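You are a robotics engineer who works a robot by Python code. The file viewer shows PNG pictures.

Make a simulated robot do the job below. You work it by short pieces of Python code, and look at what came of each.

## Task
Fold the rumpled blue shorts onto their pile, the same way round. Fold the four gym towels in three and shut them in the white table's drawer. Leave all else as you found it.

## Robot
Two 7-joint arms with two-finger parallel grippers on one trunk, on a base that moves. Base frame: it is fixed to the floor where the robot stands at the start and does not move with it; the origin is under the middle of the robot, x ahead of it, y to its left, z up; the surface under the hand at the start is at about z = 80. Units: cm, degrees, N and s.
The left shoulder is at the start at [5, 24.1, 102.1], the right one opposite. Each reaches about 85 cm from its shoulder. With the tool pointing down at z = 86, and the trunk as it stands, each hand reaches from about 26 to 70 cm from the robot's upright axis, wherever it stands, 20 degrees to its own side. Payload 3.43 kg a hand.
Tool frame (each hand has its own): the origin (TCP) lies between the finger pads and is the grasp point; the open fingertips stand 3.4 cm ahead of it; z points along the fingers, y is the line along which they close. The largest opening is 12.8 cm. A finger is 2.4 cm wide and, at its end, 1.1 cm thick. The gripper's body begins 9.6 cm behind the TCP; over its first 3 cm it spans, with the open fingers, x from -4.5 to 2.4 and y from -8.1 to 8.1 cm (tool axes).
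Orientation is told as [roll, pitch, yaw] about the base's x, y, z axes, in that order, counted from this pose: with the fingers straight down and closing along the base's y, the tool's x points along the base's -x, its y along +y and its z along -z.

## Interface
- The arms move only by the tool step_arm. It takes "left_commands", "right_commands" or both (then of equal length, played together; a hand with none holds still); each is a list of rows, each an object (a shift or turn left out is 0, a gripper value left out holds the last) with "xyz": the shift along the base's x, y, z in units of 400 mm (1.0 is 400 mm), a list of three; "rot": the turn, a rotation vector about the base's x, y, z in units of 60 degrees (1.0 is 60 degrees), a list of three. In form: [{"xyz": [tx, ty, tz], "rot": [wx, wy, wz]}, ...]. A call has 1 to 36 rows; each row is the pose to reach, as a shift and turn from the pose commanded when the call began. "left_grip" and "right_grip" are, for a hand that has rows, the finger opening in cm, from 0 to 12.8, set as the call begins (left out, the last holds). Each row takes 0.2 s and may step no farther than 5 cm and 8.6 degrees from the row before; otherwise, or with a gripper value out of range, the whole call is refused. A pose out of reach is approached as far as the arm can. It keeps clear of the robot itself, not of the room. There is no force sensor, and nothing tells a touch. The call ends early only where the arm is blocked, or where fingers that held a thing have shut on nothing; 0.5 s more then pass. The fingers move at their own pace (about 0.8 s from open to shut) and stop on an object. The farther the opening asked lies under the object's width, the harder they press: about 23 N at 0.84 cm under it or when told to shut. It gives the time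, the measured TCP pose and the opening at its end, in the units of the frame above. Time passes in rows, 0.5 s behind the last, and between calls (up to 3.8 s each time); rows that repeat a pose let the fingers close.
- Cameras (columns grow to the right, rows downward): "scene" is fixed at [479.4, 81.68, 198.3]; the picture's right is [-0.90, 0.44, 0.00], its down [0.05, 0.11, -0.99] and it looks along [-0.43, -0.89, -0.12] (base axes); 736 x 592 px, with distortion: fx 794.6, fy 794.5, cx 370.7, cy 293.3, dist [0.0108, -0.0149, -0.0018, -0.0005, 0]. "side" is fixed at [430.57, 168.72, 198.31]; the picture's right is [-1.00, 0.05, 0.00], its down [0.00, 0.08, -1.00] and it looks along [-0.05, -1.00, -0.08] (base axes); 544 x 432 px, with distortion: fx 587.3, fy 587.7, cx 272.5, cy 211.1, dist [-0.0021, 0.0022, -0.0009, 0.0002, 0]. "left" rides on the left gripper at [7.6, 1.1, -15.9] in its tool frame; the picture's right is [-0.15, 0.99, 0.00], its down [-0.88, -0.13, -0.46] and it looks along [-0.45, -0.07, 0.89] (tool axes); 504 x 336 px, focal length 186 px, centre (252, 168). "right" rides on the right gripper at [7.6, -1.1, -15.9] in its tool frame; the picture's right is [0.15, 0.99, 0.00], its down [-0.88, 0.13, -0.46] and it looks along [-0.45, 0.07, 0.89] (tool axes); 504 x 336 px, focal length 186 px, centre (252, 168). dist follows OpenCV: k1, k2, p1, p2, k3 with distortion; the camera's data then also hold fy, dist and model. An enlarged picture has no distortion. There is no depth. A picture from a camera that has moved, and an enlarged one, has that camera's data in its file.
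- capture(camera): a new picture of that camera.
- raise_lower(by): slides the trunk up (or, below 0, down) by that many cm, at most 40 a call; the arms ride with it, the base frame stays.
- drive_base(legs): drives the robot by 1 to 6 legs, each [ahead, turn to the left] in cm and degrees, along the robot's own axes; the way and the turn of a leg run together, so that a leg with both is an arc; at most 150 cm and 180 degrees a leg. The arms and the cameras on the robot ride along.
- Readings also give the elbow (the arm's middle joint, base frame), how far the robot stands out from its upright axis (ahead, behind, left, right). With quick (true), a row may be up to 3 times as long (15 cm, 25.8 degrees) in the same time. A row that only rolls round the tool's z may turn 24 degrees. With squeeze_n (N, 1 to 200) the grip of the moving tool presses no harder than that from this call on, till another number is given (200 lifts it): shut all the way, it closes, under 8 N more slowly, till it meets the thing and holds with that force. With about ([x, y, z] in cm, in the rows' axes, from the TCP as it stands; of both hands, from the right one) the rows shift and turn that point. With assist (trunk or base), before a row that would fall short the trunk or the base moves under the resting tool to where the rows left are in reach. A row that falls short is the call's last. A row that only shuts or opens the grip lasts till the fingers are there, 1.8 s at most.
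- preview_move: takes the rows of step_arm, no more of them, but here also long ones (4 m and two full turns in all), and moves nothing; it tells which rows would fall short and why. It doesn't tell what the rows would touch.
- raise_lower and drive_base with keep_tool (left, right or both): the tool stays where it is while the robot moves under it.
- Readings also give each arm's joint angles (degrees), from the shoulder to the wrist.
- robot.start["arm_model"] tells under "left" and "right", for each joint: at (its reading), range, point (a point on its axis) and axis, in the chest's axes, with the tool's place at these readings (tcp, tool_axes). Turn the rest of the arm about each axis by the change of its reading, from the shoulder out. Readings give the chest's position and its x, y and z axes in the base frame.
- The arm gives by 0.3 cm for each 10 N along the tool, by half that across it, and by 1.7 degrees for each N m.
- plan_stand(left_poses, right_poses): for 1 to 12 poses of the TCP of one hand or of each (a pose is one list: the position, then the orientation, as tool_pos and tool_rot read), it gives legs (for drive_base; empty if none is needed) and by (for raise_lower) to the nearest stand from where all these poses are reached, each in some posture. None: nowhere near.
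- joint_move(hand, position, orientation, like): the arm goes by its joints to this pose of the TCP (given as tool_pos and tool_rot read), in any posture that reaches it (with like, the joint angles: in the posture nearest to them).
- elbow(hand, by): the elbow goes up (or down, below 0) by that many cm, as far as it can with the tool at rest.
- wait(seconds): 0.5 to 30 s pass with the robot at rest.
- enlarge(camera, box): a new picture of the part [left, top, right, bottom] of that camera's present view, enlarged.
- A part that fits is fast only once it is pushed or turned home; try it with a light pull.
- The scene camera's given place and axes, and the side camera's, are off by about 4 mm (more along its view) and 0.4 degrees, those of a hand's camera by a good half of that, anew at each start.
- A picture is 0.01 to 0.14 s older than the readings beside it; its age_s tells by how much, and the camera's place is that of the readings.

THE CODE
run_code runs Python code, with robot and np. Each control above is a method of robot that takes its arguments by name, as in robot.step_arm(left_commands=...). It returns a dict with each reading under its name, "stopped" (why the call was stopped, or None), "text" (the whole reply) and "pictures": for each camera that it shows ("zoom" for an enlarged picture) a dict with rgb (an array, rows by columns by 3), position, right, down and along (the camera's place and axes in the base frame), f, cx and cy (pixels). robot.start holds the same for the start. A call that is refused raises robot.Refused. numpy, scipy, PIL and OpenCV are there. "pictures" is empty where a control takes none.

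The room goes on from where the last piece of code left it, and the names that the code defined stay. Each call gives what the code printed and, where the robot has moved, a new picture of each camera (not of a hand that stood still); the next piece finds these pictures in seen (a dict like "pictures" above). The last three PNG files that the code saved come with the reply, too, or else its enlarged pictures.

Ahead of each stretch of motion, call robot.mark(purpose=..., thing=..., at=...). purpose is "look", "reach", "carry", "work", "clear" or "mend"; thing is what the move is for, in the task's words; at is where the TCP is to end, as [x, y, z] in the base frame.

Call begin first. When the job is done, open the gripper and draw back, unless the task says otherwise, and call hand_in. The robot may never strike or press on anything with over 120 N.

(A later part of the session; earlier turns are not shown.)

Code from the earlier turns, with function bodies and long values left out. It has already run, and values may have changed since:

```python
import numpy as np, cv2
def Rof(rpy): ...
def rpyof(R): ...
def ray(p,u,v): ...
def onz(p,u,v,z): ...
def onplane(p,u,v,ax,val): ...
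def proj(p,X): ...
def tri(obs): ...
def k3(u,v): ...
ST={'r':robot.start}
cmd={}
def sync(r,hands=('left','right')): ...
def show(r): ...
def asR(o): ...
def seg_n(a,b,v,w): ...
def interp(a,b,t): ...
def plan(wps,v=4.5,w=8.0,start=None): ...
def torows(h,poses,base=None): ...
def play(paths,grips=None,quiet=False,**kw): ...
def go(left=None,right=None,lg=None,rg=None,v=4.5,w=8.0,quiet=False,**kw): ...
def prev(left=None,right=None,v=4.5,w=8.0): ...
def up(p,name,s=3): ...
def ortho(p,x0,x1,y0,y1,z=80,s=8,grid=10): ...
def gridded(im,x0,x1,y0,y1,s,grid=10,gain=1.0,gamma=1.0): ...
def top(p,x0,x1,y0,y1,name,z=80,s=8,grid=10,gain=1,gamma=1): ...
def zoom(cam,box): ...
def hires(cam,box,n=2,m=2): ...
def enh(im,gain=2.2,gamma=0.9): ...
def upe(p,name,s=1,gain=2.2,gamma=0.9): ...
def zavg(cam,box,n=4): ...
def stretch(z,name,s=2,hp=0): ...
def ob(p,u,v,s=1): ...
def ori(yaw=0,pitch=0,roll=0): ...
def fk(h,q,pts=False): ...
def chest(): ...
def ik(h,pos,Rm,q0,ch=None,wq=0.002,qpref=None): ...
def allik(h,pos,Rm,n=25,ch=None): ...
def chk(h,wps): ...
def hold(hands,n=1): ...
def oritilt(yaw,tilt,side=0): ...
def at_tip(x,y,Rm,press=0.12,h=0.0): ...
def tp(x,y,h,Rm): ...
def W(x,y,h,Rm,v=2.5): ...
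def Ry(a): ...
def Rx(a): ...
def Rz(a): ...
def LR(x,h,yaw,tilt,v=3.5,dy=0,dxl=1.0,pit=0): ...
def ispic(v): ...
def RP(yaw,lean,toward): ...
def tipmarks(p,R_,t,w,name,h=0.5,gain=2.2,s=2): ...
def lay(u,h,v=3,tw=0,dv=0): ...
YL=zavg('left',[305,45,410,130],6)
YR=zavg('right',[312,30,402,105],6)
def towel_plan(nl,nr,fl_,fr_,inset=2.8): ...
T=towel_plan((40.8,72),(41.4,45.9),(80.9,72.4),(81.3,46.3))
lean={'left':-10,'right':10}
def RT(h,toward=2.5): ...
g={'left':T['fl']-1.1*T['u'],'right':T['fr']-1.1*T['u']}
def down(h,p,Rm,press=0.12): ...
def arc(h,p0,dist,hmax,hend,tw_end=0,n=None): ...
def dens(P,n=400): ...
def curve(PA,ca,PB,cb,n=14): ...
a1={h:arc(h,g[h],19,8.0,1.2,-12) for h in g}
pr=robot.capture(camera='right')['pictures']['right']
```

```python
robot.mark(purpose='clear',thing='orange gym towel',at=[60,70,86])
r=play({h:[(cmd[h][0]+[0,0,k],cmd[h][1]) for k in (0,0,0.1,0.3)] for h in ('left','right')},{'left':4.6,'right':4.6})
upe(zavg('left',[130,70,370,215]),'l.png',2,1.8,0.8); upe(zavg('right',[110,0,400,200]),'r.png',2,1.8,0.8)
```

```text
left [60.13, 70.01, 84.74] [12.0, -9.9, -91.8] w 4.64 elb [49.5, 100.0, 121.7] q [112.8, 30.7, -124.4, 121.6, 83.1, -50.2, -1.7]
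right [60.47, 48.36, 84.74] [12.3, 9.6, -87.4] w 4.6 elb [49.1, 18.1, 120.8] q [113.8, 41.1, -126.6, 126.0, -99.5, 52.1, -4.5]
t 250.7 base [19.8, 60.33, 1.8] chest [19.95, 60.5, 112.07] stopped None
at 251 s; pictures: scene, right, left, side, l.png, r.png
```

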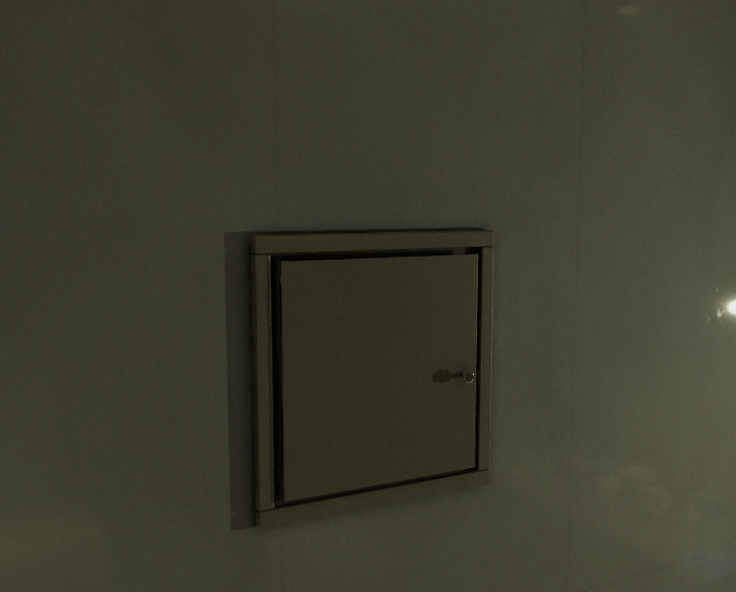

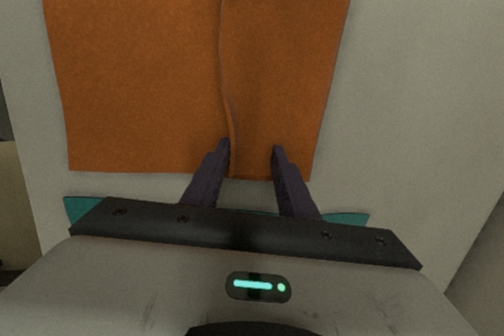

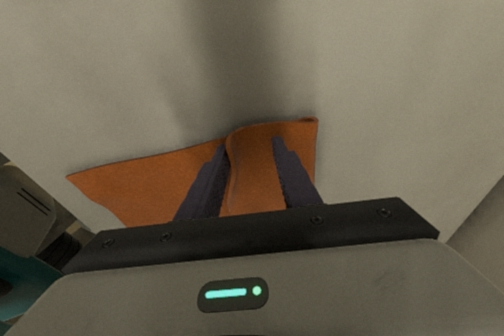

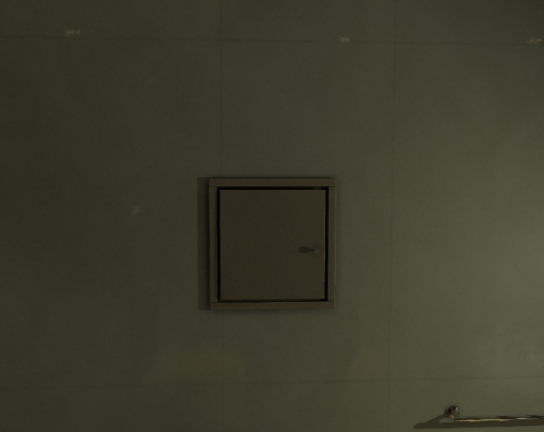

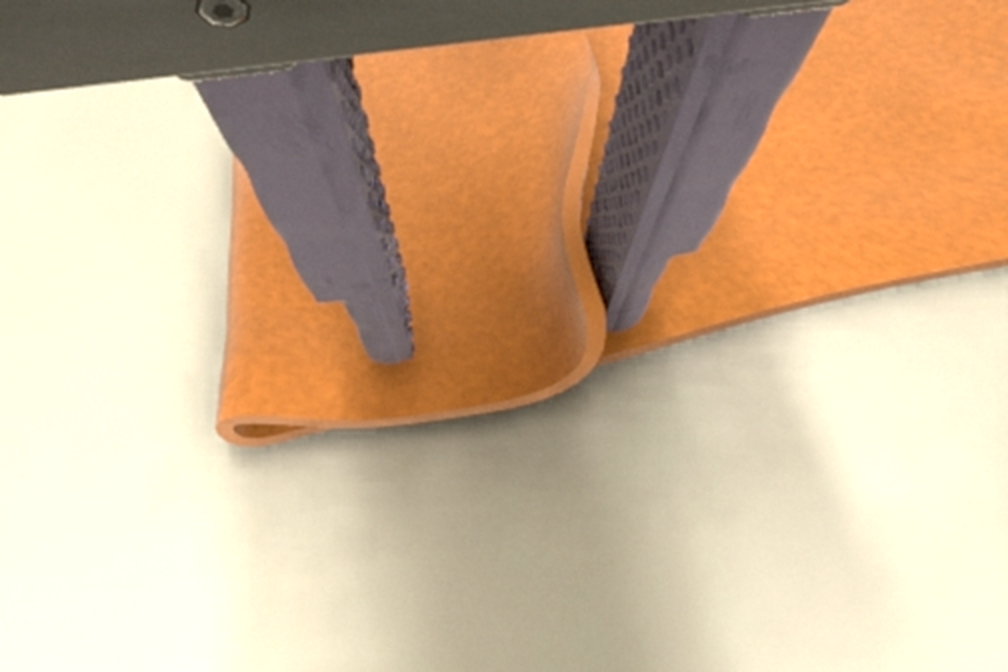

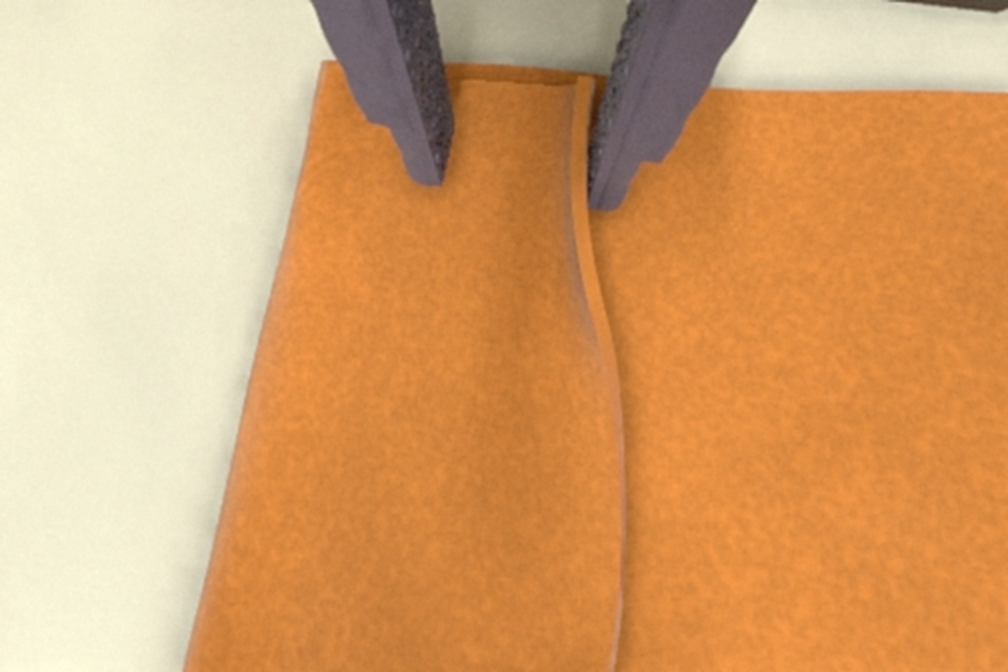

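```python
robot.mark(purpose='reach',thing='orange gym towel',at=[68.5,69.5,83.6])
e1={h:g[h]-19*T['u'] for h in g}
g2={'left':np.array([68.3,69.0]),'right':np.array([68.7,48.8])}
wps={h:[W(*(e1[h]-0.8*T['u']),4.5,RT(h,-10),2),W(*(e1[h]+3*T['u']),6.5,RT(h,-3),3),W(*g2[h],4.5,RT(h,4),3)] for h in g}
r=go(left=wps['left'],right=wps['right'])
pl=robot.capture(camera='left')['pictures']['left']; pr=robot.capture(camera='right')['pictures']['right']
top(pl,35,80,40,80,'t.png',s=16,grid=5,gain=1.5,z=80.6); top(pr,35,80,40,80,'t2.png',s=16,grid=5,gain=1.7,z=80.6)
```

```text
left [68.43, 69.58, 87.87] [-4.2, -10.1, -88.9] w 4.64 elb [52.1, 96.3, 119.3] q [106.2, 23.4, -115.4, 86.3, 116.7, -67.0, -37.5]
right [68.88, 48.23, 87.88] [-4.4, 10.2, -90.1] w 4.6 elb [52.1, 22.0, 119.5] q [108.1, 32.9, -117.9, 90.9, -64.0, 67.2, -40.3]
t 252.3 base [19.8, 60.33, 1.8] chest [19.91, 60.51, 112.03] stopped None
at 252 s; pictures: scene, right, left, side, t.png, t2.png
```

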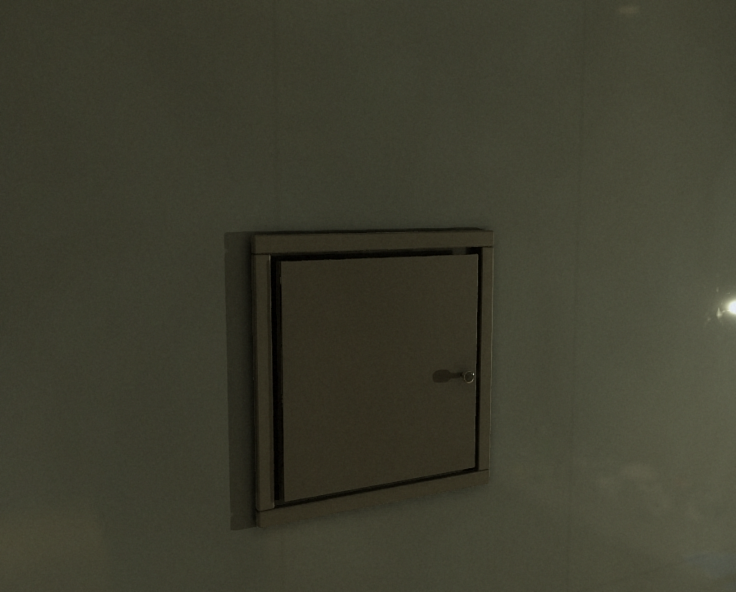

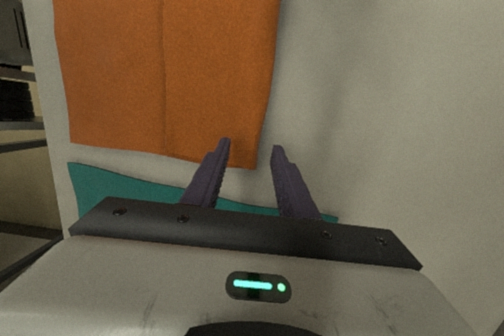

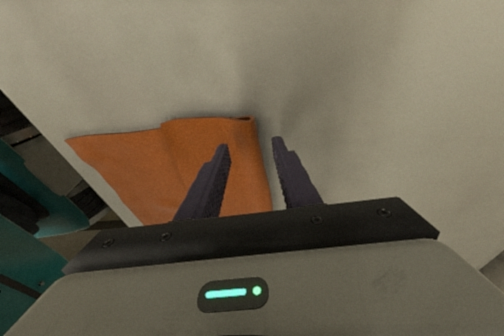

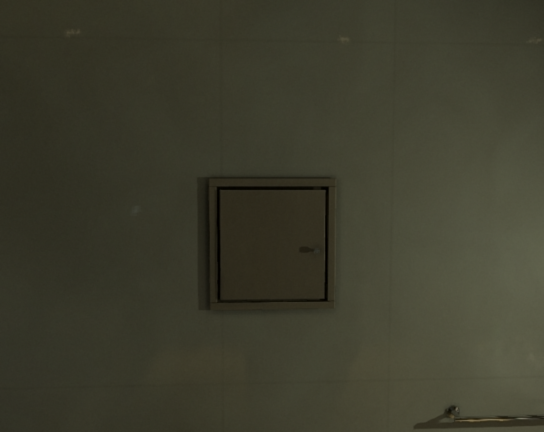

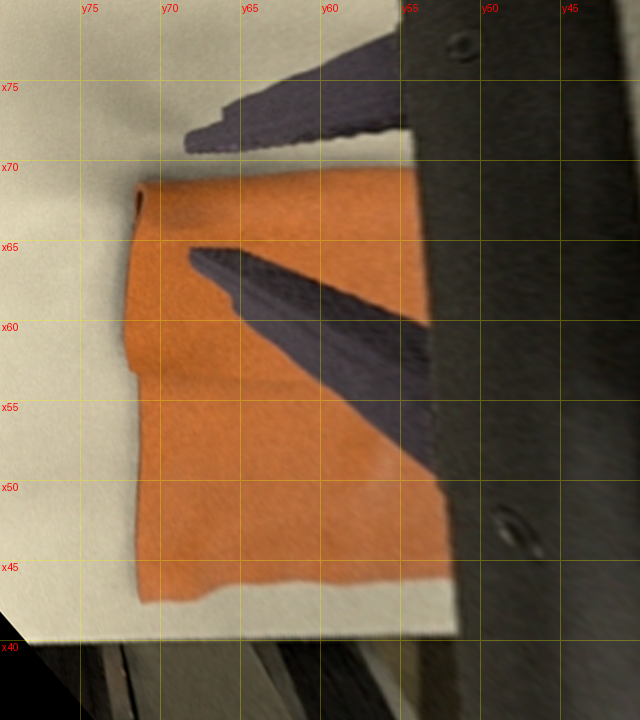

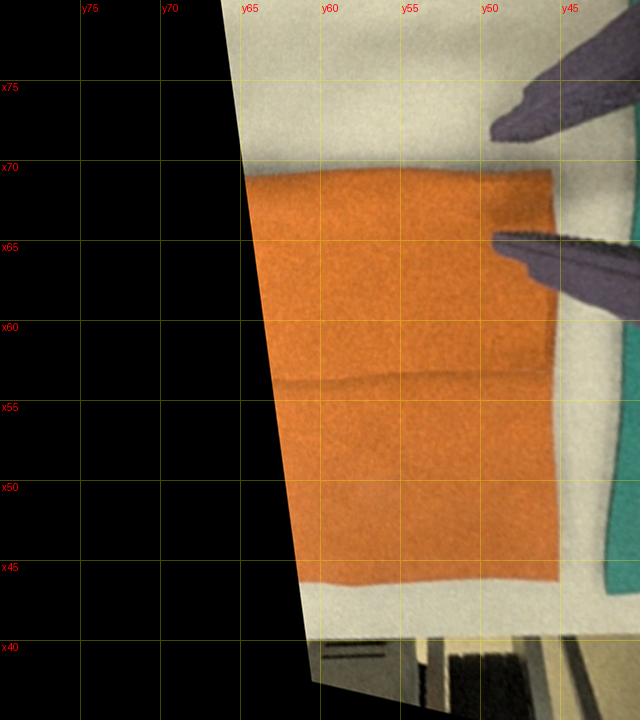

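```python
g2={'left':np.array([67.3,68.7]),'right':np.array([67.8,48.4])}
r=go(left=[(at_tip(*g2['left'],RT('left',6))+[0,0,0.2],RT('left',6),1.5)],right=[(at_tip(*g2['right'],RT('right',6))+[0,0,0.2],RT('right',6),1.5)])
r=play(hold(['left','right'],1),{'left':0,'right':0},squeeze_n=30)
upe(zavg('left',[170,70,350,190]),'l0.png',2,2.0,0.8)
if min(r['left_width'],r['right_width'])>0.3:
    robot.mark(purpose='work',thing='orange gym towel',at=[48,69,85])
    up_={h:[W(*(g2[h]-a*T['u']),b,RT(h,tw),3) for a,b,tw in ((0.5,2,5),(3,6,3),(6.5,8.6,1),(10,9.3,0))] for h in g2}
    r=go(left=up_['left'],right=up_['right'],squeeze_n=200)
pl=robot.capture(camera='left')['pictures']['left']; pr=robot.capture(camera='right')['pictures']['right']
upe(zavg('left',[130,70,370,215]),'l.png',2,1.8,0.8); top(pr,35,80,40,80,'t2.png',s=16,grid=5,gain=1.7,z=80.3)
```

```text
left [67.71, 69.32, 83.78] [-5.8, -9.9, -88.6] w 4.64 elb [52.8, 95.8, 117.0] q [101.4, 22.4, -116.3, 85.4, 114.3, -64.7, -37.1]
right [68.28, 47.89, 83.87] [-6.0, 10.1, -90.5] w 4.6 elb [52.7, 22.1, 117.4] q [103.5, 32.7, -119.0, 90.1, -65.9, 64.5, -40.8]
t 253.3 base [19.8, 60.33, 1.8] chest [19.9, 60.52, 112.05] stopped None
left [67.62, 69.17, 84.05] [-6.1, -10.1, -88.5] w 0.72 elb [52.8, 95.8, 117.0] q [101.4, 22.3, -116.0, 85.2, 114.8, -65.1, -37.3]
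right [68.17, 47.96, 84.02] [-6.1, 10.3, -90.3] w 0.84 elb [52.7, 22.1, 117.4] q [103.5, 32.8, -118.8, 90.1, -65.7, 64.7, -41.0]
t 255.0 base [19.8, 60.33, 1.8] chest [19.82, 60.5, 112.03] stopped None
left [57.32, 69.23, 92.61] [-0.2, -9.9, -89.3] w 0.49 elb [47.8, 100.4, 124.6] q [119.5, 32.1, -115.4, 117.0, 112.0, -62.3, -16.0]
right [57.84, 47.72, 92.62] [0.3, 10.1, -89.4] w 0.65 elb [46.7, 16.6, 123.3] q [121.7, 44.7, -118.5, 122.1, -70.2, 64.9, -20.4]
t 256.9 base [19.8, 60.33, 1.8] chest [19.97, 60.51, 111.95] stopped None
at 257 s; pictures: scene, right, left, side, l0.png, l.png, t2.png
```

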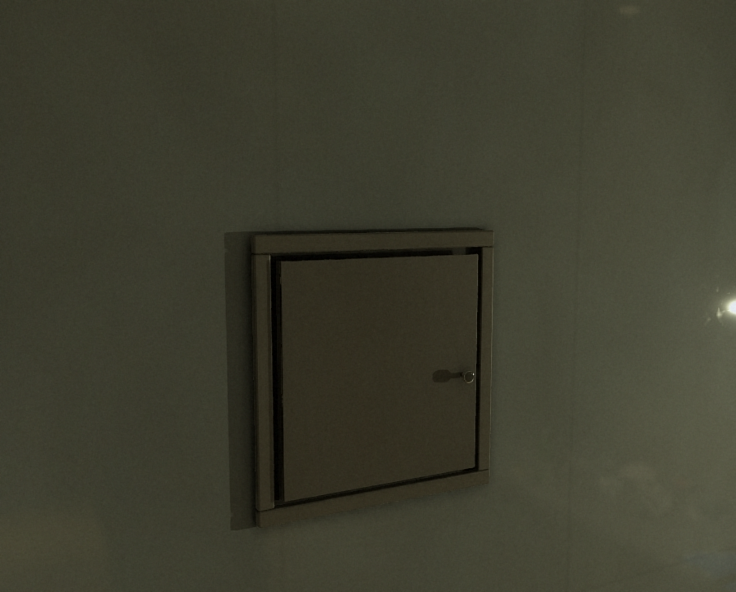

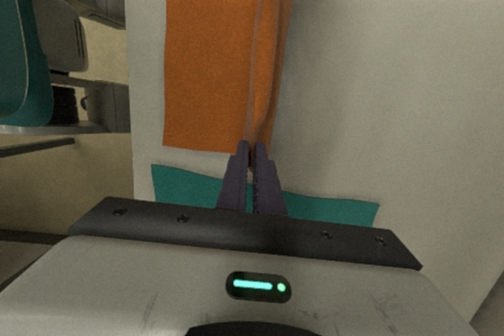

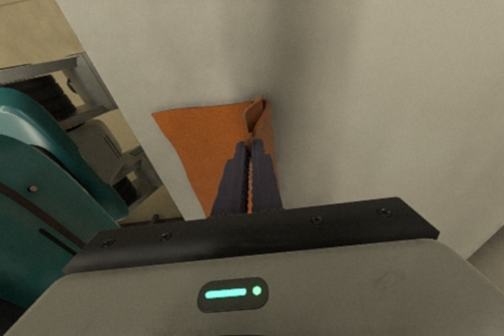

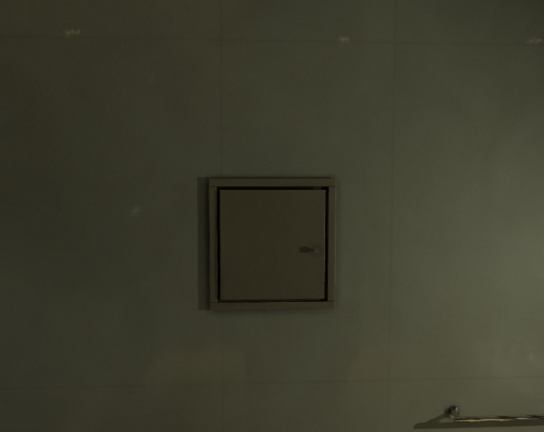

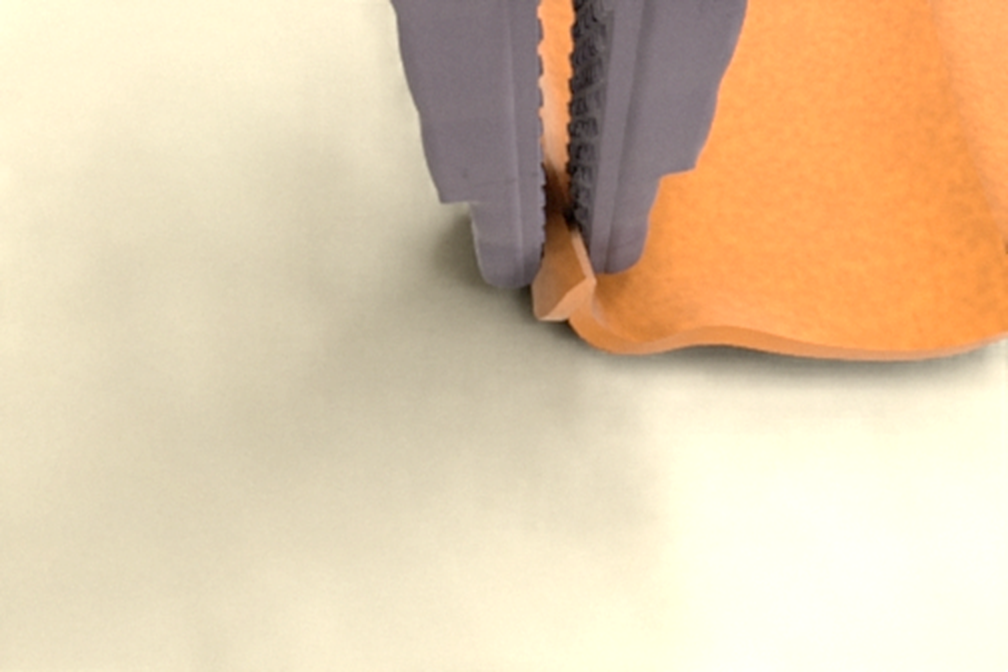

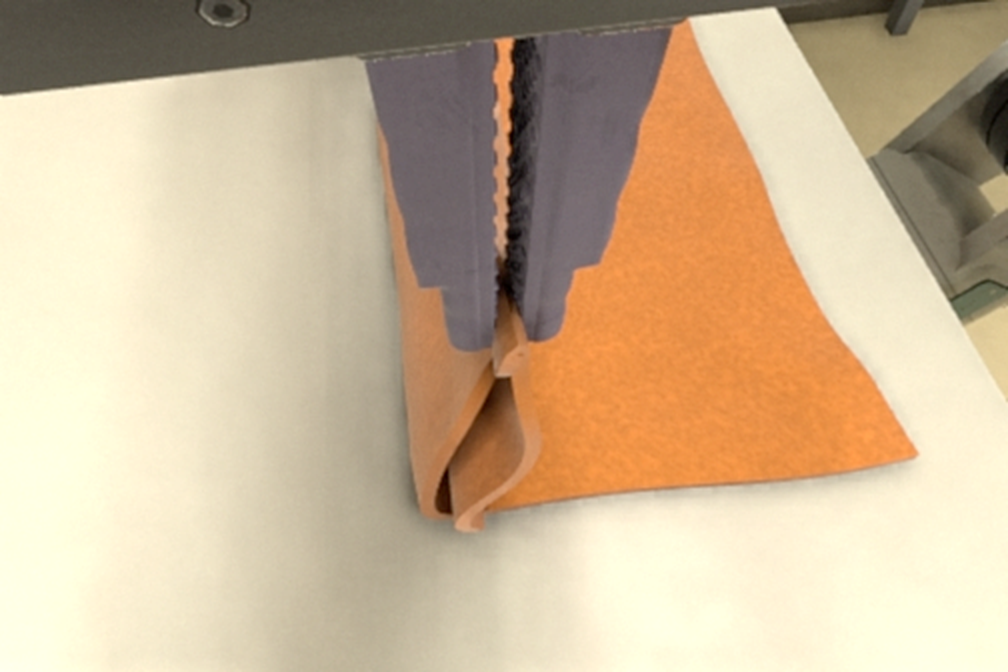

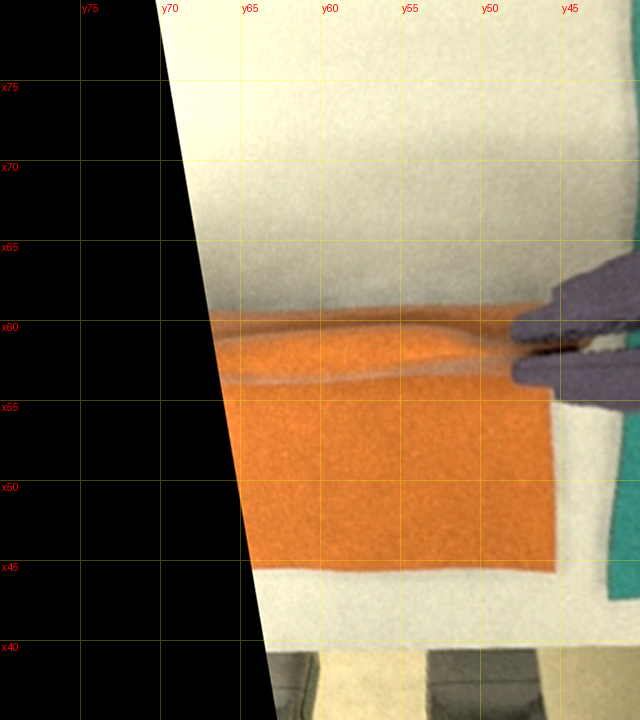

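```python
def RTl(h,tw,ln): return RP(T['yaw'],np.sign(lean[h])*ln,tw)
for tw in (0,5,10,15,20):
    dn={h:[W(*(g2[h]-a*T['u']),b,RTl(h,t_,ln),vv) for a,b,t_,ln,vv in ((13.5,7.6,tw*.4,8,3),(17.5,4.6,tw*.75,6,3),(21.2,1.6,tw,4,2.2))] for h in g2}
    rr=prev(left=dn['left'],right=dn['right'])
    if 'every row' in rr['text']: break
print(tw); print(robot.start['arm_model']['left']['range'],robot.start['arm_model']['right']['range'])
if 'every row' in rr['text']:
    r=go(left=dn['left'],right=dn['right'])
pl=robot.capture(camera='left')['pictures']['left']; pr=robot.capture(camera='right')['pictures']['right']
upe(zavg('left',[130,70,370,215]),'l.png',2,1.8,0.8); top(pr,35,80,40,80,'t2.png',s=16,grid=5,gain=1.7,z=80.6)
```

```text
every row is in reach
0
[[-66.0, 170.0], [-23.0, 147.0], [-147.0, 147.0], [2.0, 144.0], [-164.0, 164.0], [-115.0, 115.0], [-172.0, 172.0]] [[-66.0, 170.0], [-23.0, 147.0], [-147.0, 147.0], [2.0, 144.0], [-164.0, 164.0], [-115.0, 115.0], [-172.0, 172.0]]
left [46.08, 68.74, 85.0] [0.1, -4.3, -89.5] w 0.53 elb [50.4, 95.2, 125.1] q [118.2, 21.2, -123.3, 136.4, 92.4, -52.2, 15.9]
right [46.62, 47.99, 85.07] [-0.2, 4.0, -89.6] w 0.68 elb [49.7, 20.2, 123.2] q [117.9, 36.4, -126.7, 142.4, -91.4, 57.0, 10.7]
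t 259.0 base [19.8, 60.33, 1.8] chest [19.93, 60.51, 112.1] stopped None
at 259 s; pictures: scene, right, left, side, l.png, t2.png
```

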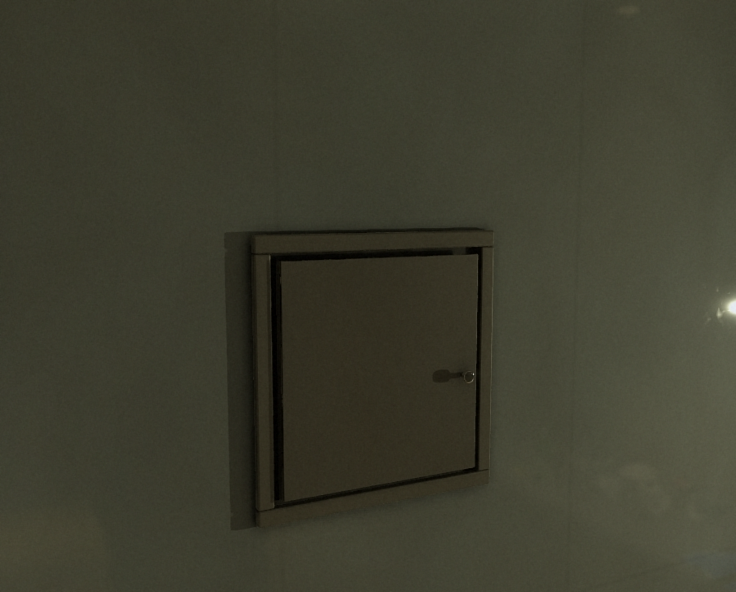

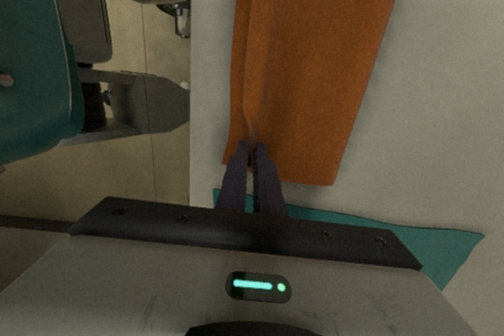

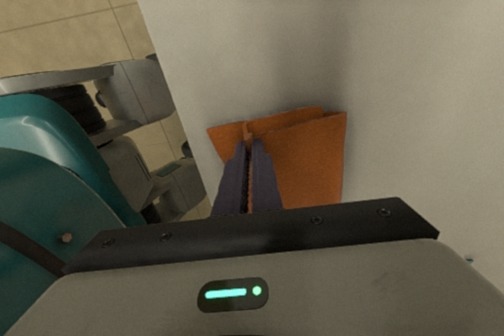

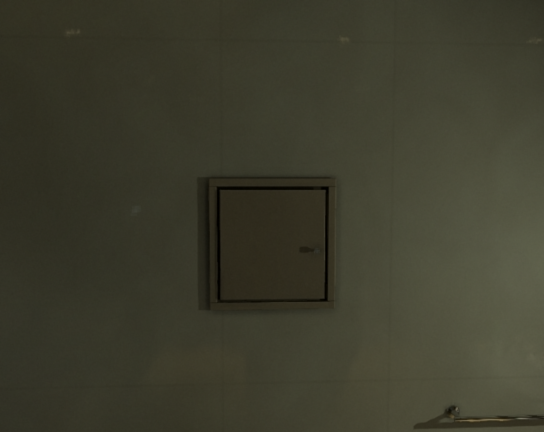

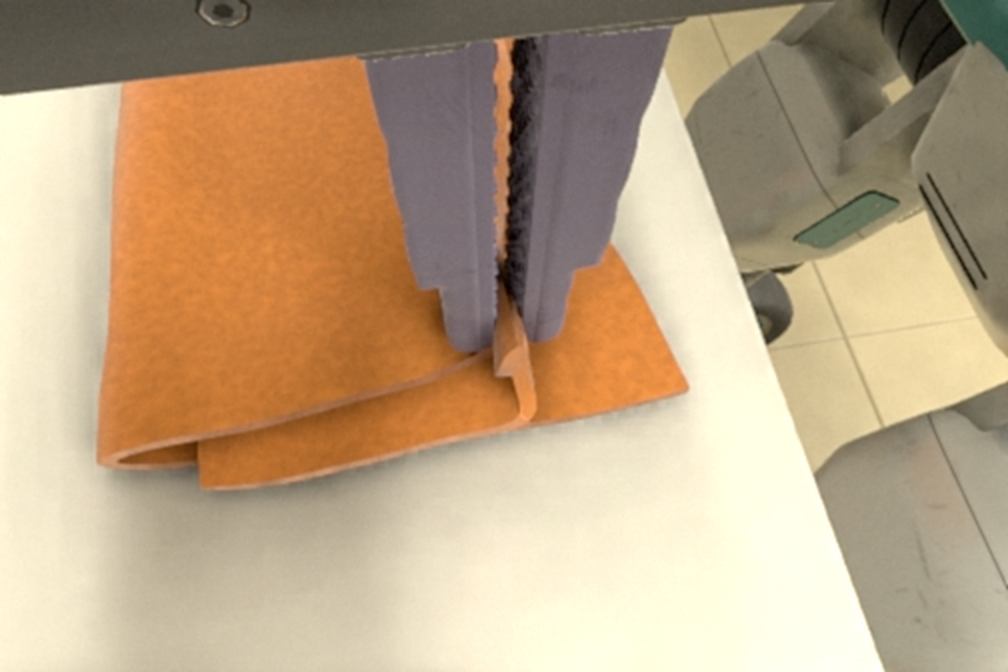

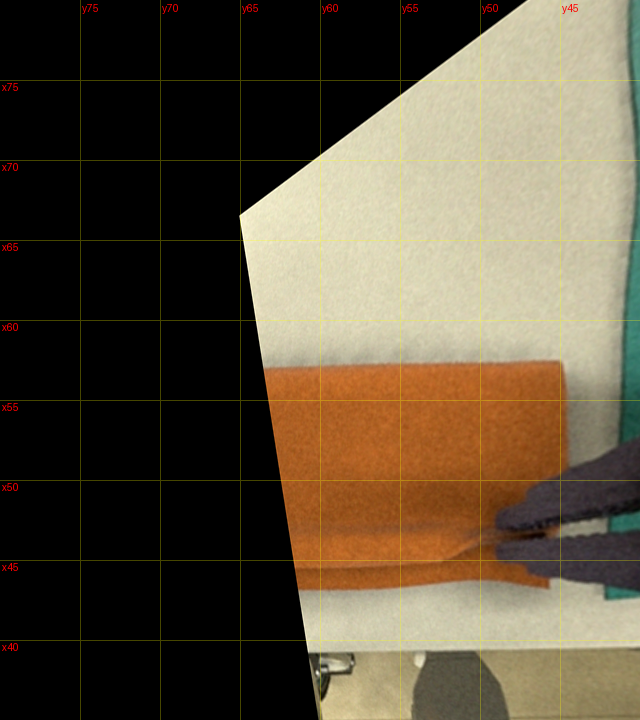

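```python
Rs=robot.start['pictures']['right']; Ls=robot.start['pictures']['left']
for uv in [(700,510),(716,670)]: print('floor/wall',onz(*ob(Rs,*uv,2),0).round(1))
for uv in [(770,345),(875,515)]: print('floor/wall L',onz(*ob(Ls,*uv,2),0).round(1))
robot.mark(purpose='clear',thing='orange gym towel',at=[58,70,106])
e2={h:g2[h]-21.2*T['u'] for h in g2}
wps={h:[(cmd[h][0],None),(cmd[h][0]+[0,0,0.3],None,0.15),W(*(e2[h]+[0.0,0]),5,RTl(h,2,4),2),W(*(e2[h]+[4,0]),12,RTl(h,2,4),4)] for h in g2}
wps['left'].append(([60,72,106],RP(1,0,0))); wps['right'].append(([60,46,106],RP(1,12,0)))
rr=prev(left=wps['left'],right=wps['right'])
if 'every row' in rr['text']: r=go(left=wps['left'],right=wps['right'],lg=4.2,rg=4.2)
pl=robot.capture(camera='left')['pictures']['left']; pr=robot.capture(camera='right')['pictures']['right']
upe(zavg('left',[130,90,310,210]),'l.png',2,1.8,0.8); top(pr,35,90,20,80,'t2.png',s=14,grid=5,gain=1.7,z=80.8)
```

```text
floor/wall [ 46.7 -43.7   0. ]
floor/wall [ 16.  -44.3  -0. ]
floor/wall L [ 62.1 -43.6  -0. ]
floor/wall L [ 15.3 -47.4   0. ]
every row is in reach
left [59.99, 72.02, 106.01] [-0.1, -0.2, -89.1] w 4.22 elb [45.6, 98.4, 129.9] q [130.6, 28.3, -107.8, 101.0, 125.3, -87.1, -24.8]
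right [60.07, 46.03, 106.03] [-0.2, 11.8, -88.9] w 4.18 elb [44.1, 16.0, 126.4] q [130.7, 46.3, -108.1, 108.7, -54.1, 83.2, -30.8]
t 262.6 base [19.8, 60.33, 1.8] chest [19.95, 60.5, 112.04] stopped None
at 263 s; pictures: scene, right, left, side, l.png, t2.png
```

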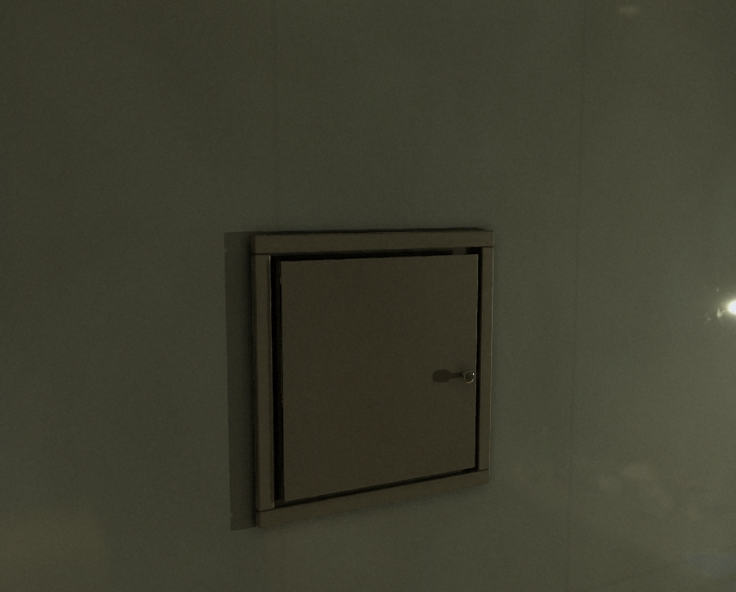

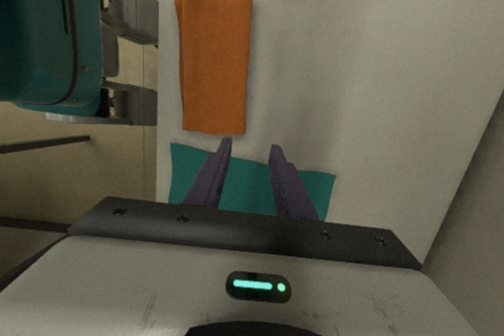

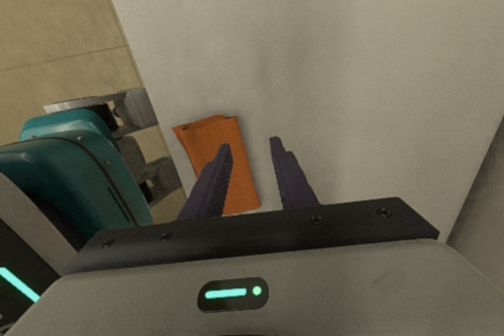

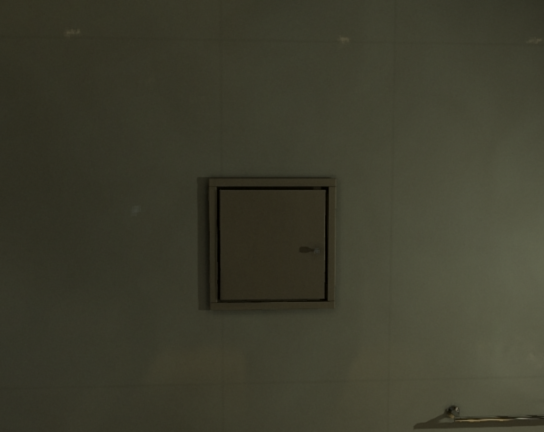

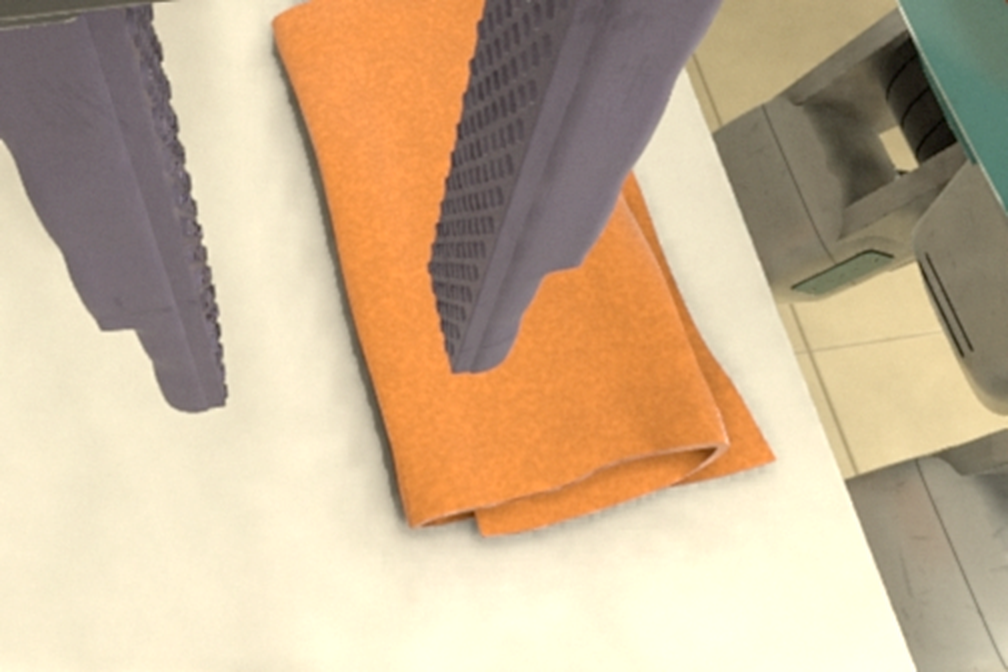

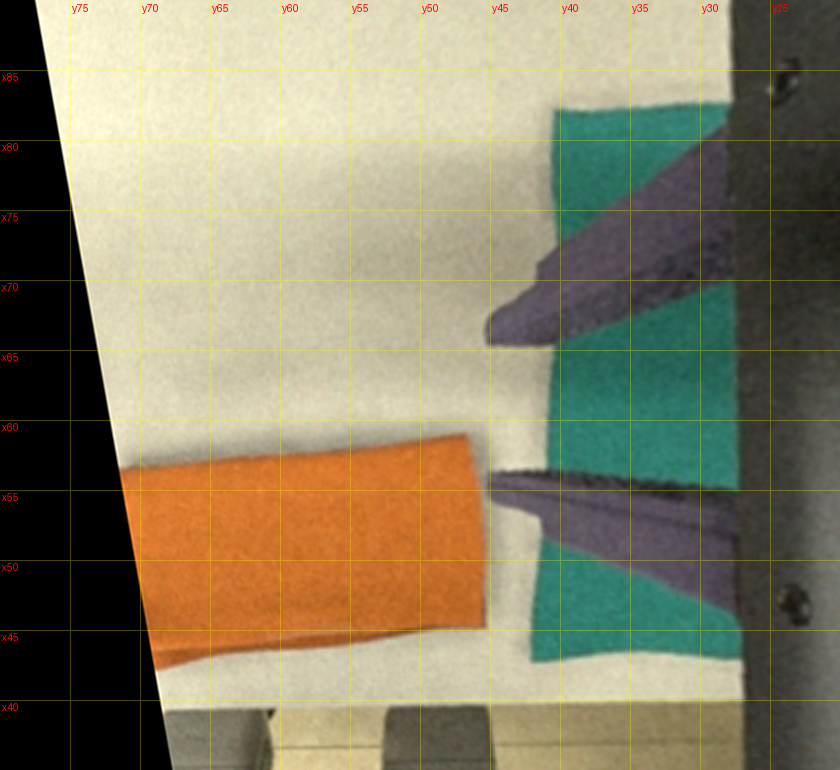

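```python
robot.mark(purpose='reach',thing='teal gym towel',at=[81,38,83.4])
r=robot.drive_base(legs=[[-9.5,-91.8],[39,0],[13.3,91.3]]); sync(r); show(r)
pl=robot.capture(camera='left')['pictures']['left']; pr=robot.capture(camera='right')['pictures']['right']
top(pl,35,90,-5,50,'t.png',s=14,grid=5,gain=1.7,z=80.3); top(pr,35,90,-25,35,'t2.png',s=14,grid=5,gain=1.9,z=80.3)
```

```text
left [62.71, 30.43, 105.98] [0.0, -0.1, -89.2] w 4.22 elb [48.4, 56.9, 129.9] q [130.5, 28.2, -107.7, 101.1, 125.1, -87.1, -24.6]
right [62.67, 4.46, 105.96] [-0.2, 11.8, -89.0] w 4.18 elb [46.7, -25.6, 126.4] q [130.6, 46.5, -108.0, 108.9, -54.3, 83.2, -30.6]
t 272.9 base [22.07, 18.78, 1.5] chest [22.63, 19.01, 112.04] stopped None
at 273 s; pictures: scene, right, left, side, t.png, t2.png
```

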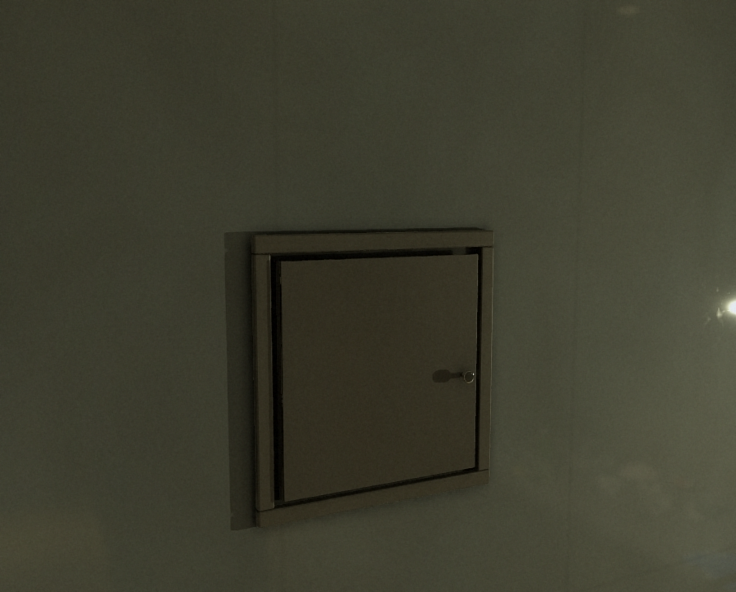

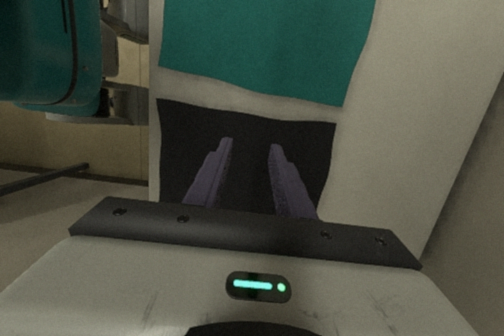

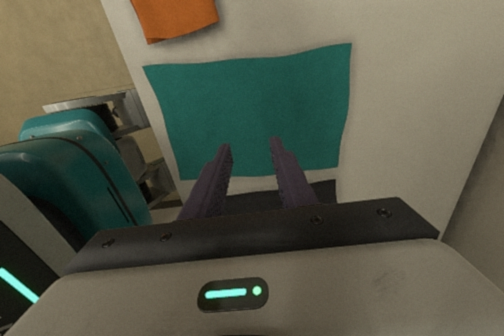

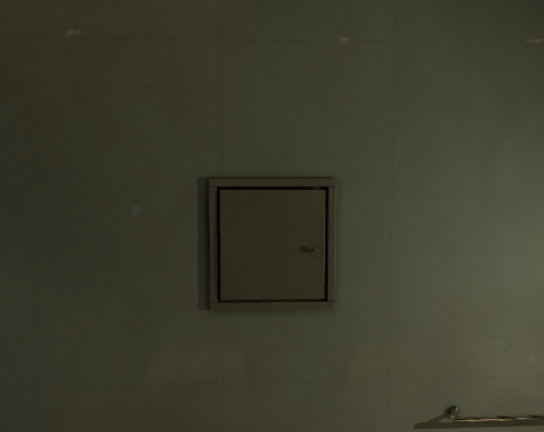

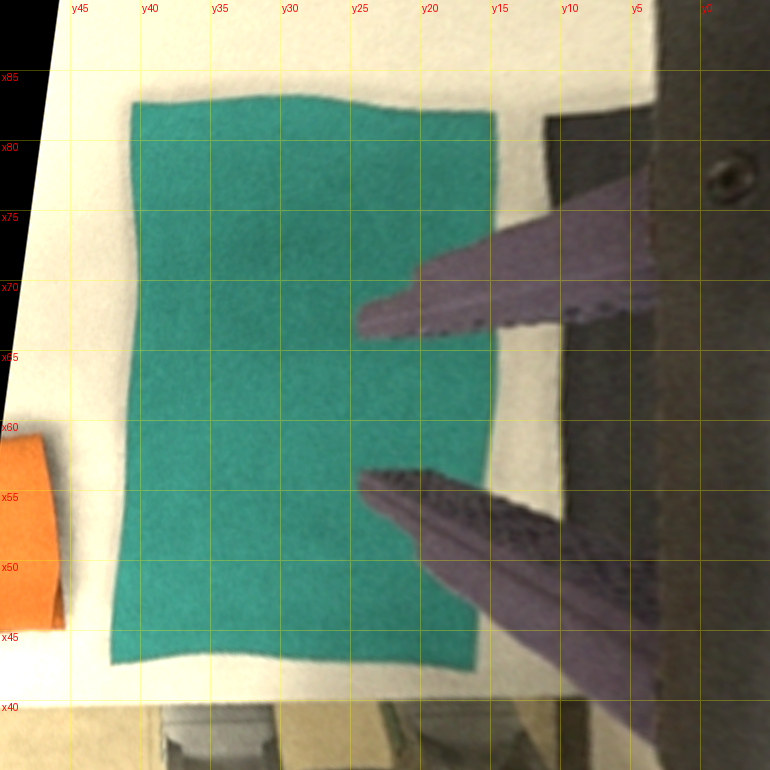

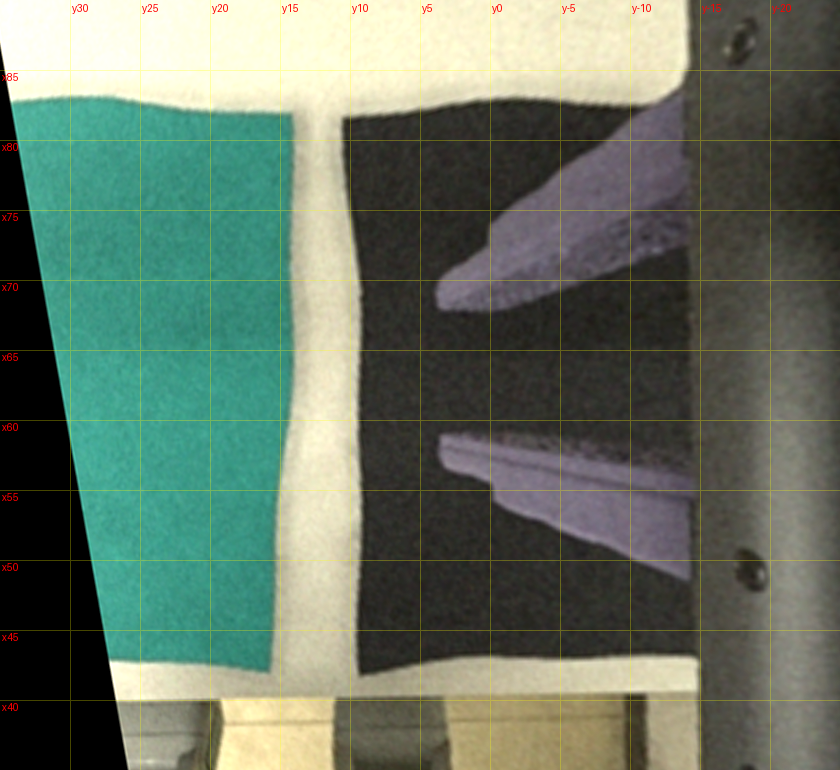

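```python
HH=('left','right')
def okprev(w):
    rr=prev(left=w['left'],right=w['right']); return 'every row' in rr['text']
def pics():
    global pl,pr
    pl=robot.capture(camera='left')['pictures']['left']; pr=robot.capture(camera='right')['pictures']['right']
def fold1_reach(name,via=None):
    global g
    g={'left':T['fl']-1.1*T['u'],'right':T['fr']-1.1*T['u']}
    wps={h:([] if via is None else via[h])+[W(*(g[h]-3*T['u']),9,RT(h),4.5),W(*g[h],2.5,RT(h),3),down(h,g[h],RT(h))] for h in g}
    a1={h:arc(h,g[h],19.5,8.0,1.2,-12) for h in g}
    if not okprev({h:wps[h]+a1[h] for h in g}): return False
    robot.mark(purpose='reach',thing=name,at=list(wps['left'][-1][0]))
    go(left=wps['left'],right=wps['right'],lg=4.2,rg=4.2)
    return not ST['bad']
def fold1_do(name):
    r=play(hold(HH,1),{'left':0,'right':0},squeeze_n=30)
    if min(r['left_width'],r['right_width'])<0.25: print('no grip'); return False
    a1={h:arc(h,g[h],19.5,8.0,1.2,-12) for h in g}
    robot.mark(purpose='work',thing=name,at=list(a1['left'][-1][0]))
    r=go(left=a1['left'],right=a1['right'],squeeze_n=200)
    if ST['bad']: return False
    upe(zavg('left',[130,70,370,215],2),'l.png',1.5,2.0,0.8)
    e1={h:g[h]-19.5*T['u'] for h in g}; gg={h:g[h]-12*T['u'] for h in g}
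    robot.mark(purpose='reach',thing=name,at=[gg['left'][0],gg['left'][1],83.6])
    wps={h:[(cmd[h][0],None),(cmd[h][0]+[0,0,0.3],None,0.1),W(*(e1[h]-0.8*T['u']),4.5,RT(h,-10),2),W(*(e1[h]+3*T['u']),6.5,RT(h,-3),3),W(*gg[h],4.5,RT(h,4),3)] for h in g}
    go(left=wps['left'],right=wps['right'],lg=4.6,rg=4.6)
    return not ST['bad']
T=towel_plan((42.7,41.9),(42.3,15.9),(82.6,40.4),(82.0,14.3)); print(T)
lean={'left':-3,'right':12}
if fold1_reach('teal gym towel'):
    tipsl=zavg('left',[170,70,350,190],2); tipsr=zavg('right',[160,70,340,190],2)
    upe(tipsl,'l.png',1.5,2.0,0.8); upe(tipsr,'r.png',1.5,2.0,0.8)
```

```text
{'u': array([ 1.  , -0.04]), 'v': array([0.04, 1.  ]), 'L': np.float64(39.83017072521783), 'yaw': np.float64(-2.2302412239877847), 'nl': array([42.59, 39.1 ]), 'nr': array([42.41, 18.7 ]), 'fl': array([82.49, 37.6 ]), 'fr': array([82.11, 17.1 ])}
every row is in reach
left [81.5, 37.87, 83.6] [-2.5, -3.0, -92.0] w 4.22 elb [56.6, 52.1, 114.4] q [96.2, 18.1, -115.9, 54.1, 113.4, -75.4, -62.8]
right [81.1, 16.47, 83.76] [-2.6, 11.9, -92.8] w 4.18 elb [59.3, -6.9, 113.6] q [94.3, 8.9, -112.2, 53.1, -62.3, 69.2, -47.8]
t 275.4 base [22.07, 18.78, 1.5] chest [22.54, 19.01, 112.09] stopped None
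at 275 s; pictures: scene, right, left, side, l.png, r.png
```

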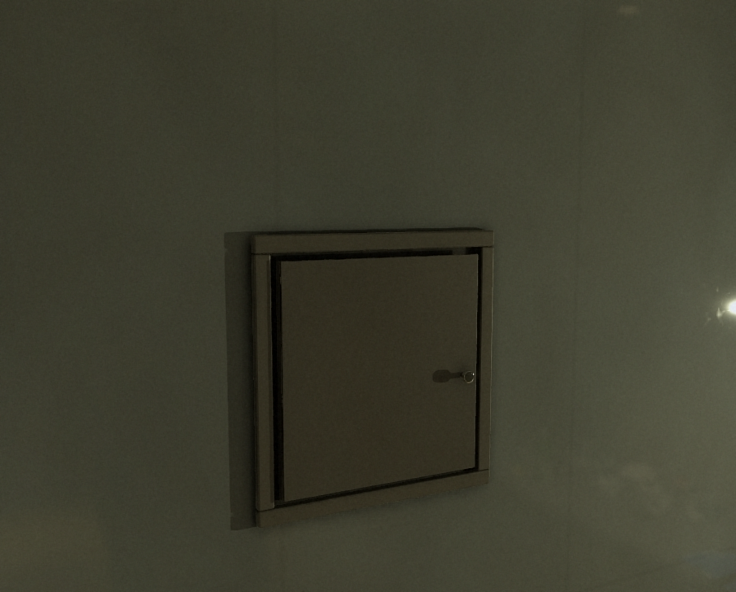

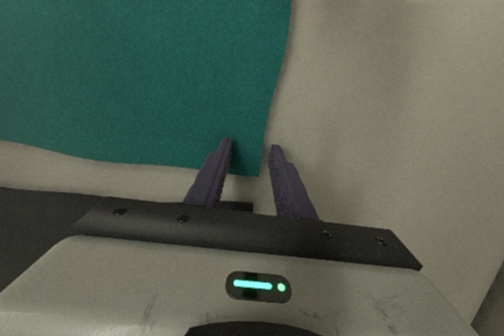

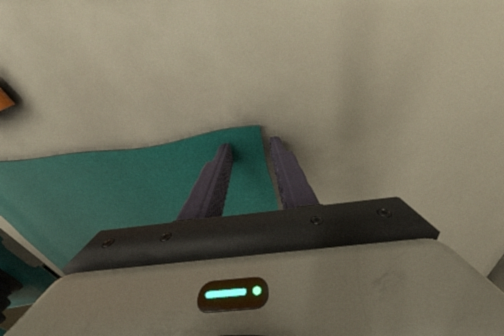

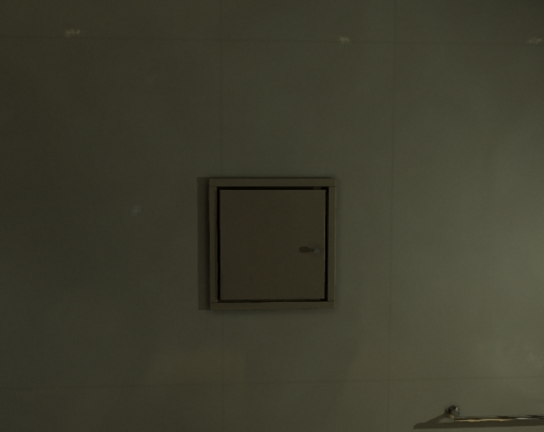

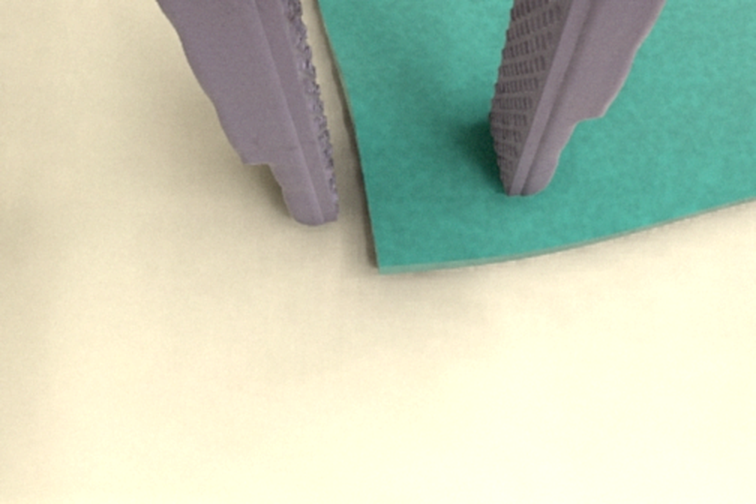

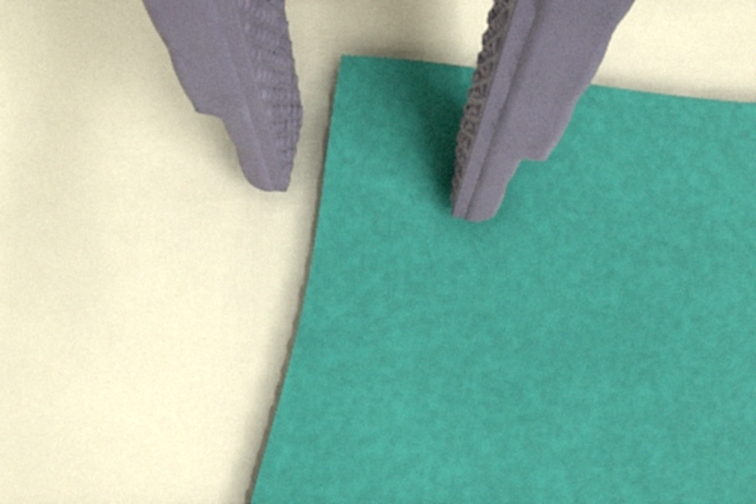

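```python
print(fold1_do('teal gym towel'))
pics(); top(pl,35,80,10,50,'t.png',s=16,grid=5,gain=1.7,z=80.6); top(pr,35,80,5,45,'t2.png',s=16,grid=5,gain=1.9,z=80.6)
```

```text
left [81.51, 37.81, 83.64] [-2.3, -2.9, -92.1] w 0.49 elb [56.6, 52.1, 114.4] q [96.2, 18.2, -115.7, 54.3, 113.0, -75.4, -62.6]
right [81.03, 16.55, 83.86] [-2.6, 12.1, -92.9] w 0.46 elb [59.3, -7.0, 113.7] q [94.4, 8.9, -112.1, 53.2, -62.2, 69.2, -47.7]
t 277.4 base [22.08, 18.78, 1.5] chest [22.53, 19.01, 112.07] stopped None
left [61.18, 38.59, 84.57] [11.9, -3.0, -92.6] w 0.46 elb [46.7, 66.1, 119.0] q [111.8, 48.8, -124.2, 128.9, 78.7, -61.5, -13.3]
right [60.81, 17.28, 84.46] [12.1, 11.7, -89.9] w 0.46 elb [56.0, -11.9, 124.4] q [116.7, 17.6, -126.8, 122.2, -99.0, 44.8, 18.3]
t 280.3 base [22.08, 18.78, 1.5] chest [22.63, 19.02, 112.02] stopped None
left [69.62, 38.25, 87.9] [-4.2, -3.1, -92.0] w 4.56 elb [51.6, 60.6, 119.4] q [108.5, 35.5, -117.0, 93.6, 109.9, -74.1, -42.9]
right [69.18, 16.89, 87.79] [-4.2, 12.0, -93.1] w 4.56 elb [57.2, -13.3, 120.1] q [107.7, 20.5, -116.2, 91.2, -63.4, 61.4, -25.6]
t 283.5 base [22.07, 18.78, 1.5] chest [22.62, 19.03, 111.96] stopped None
True
at 284 s; pictures: scene, right, left, side, l.png, t.png, t2.png
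```

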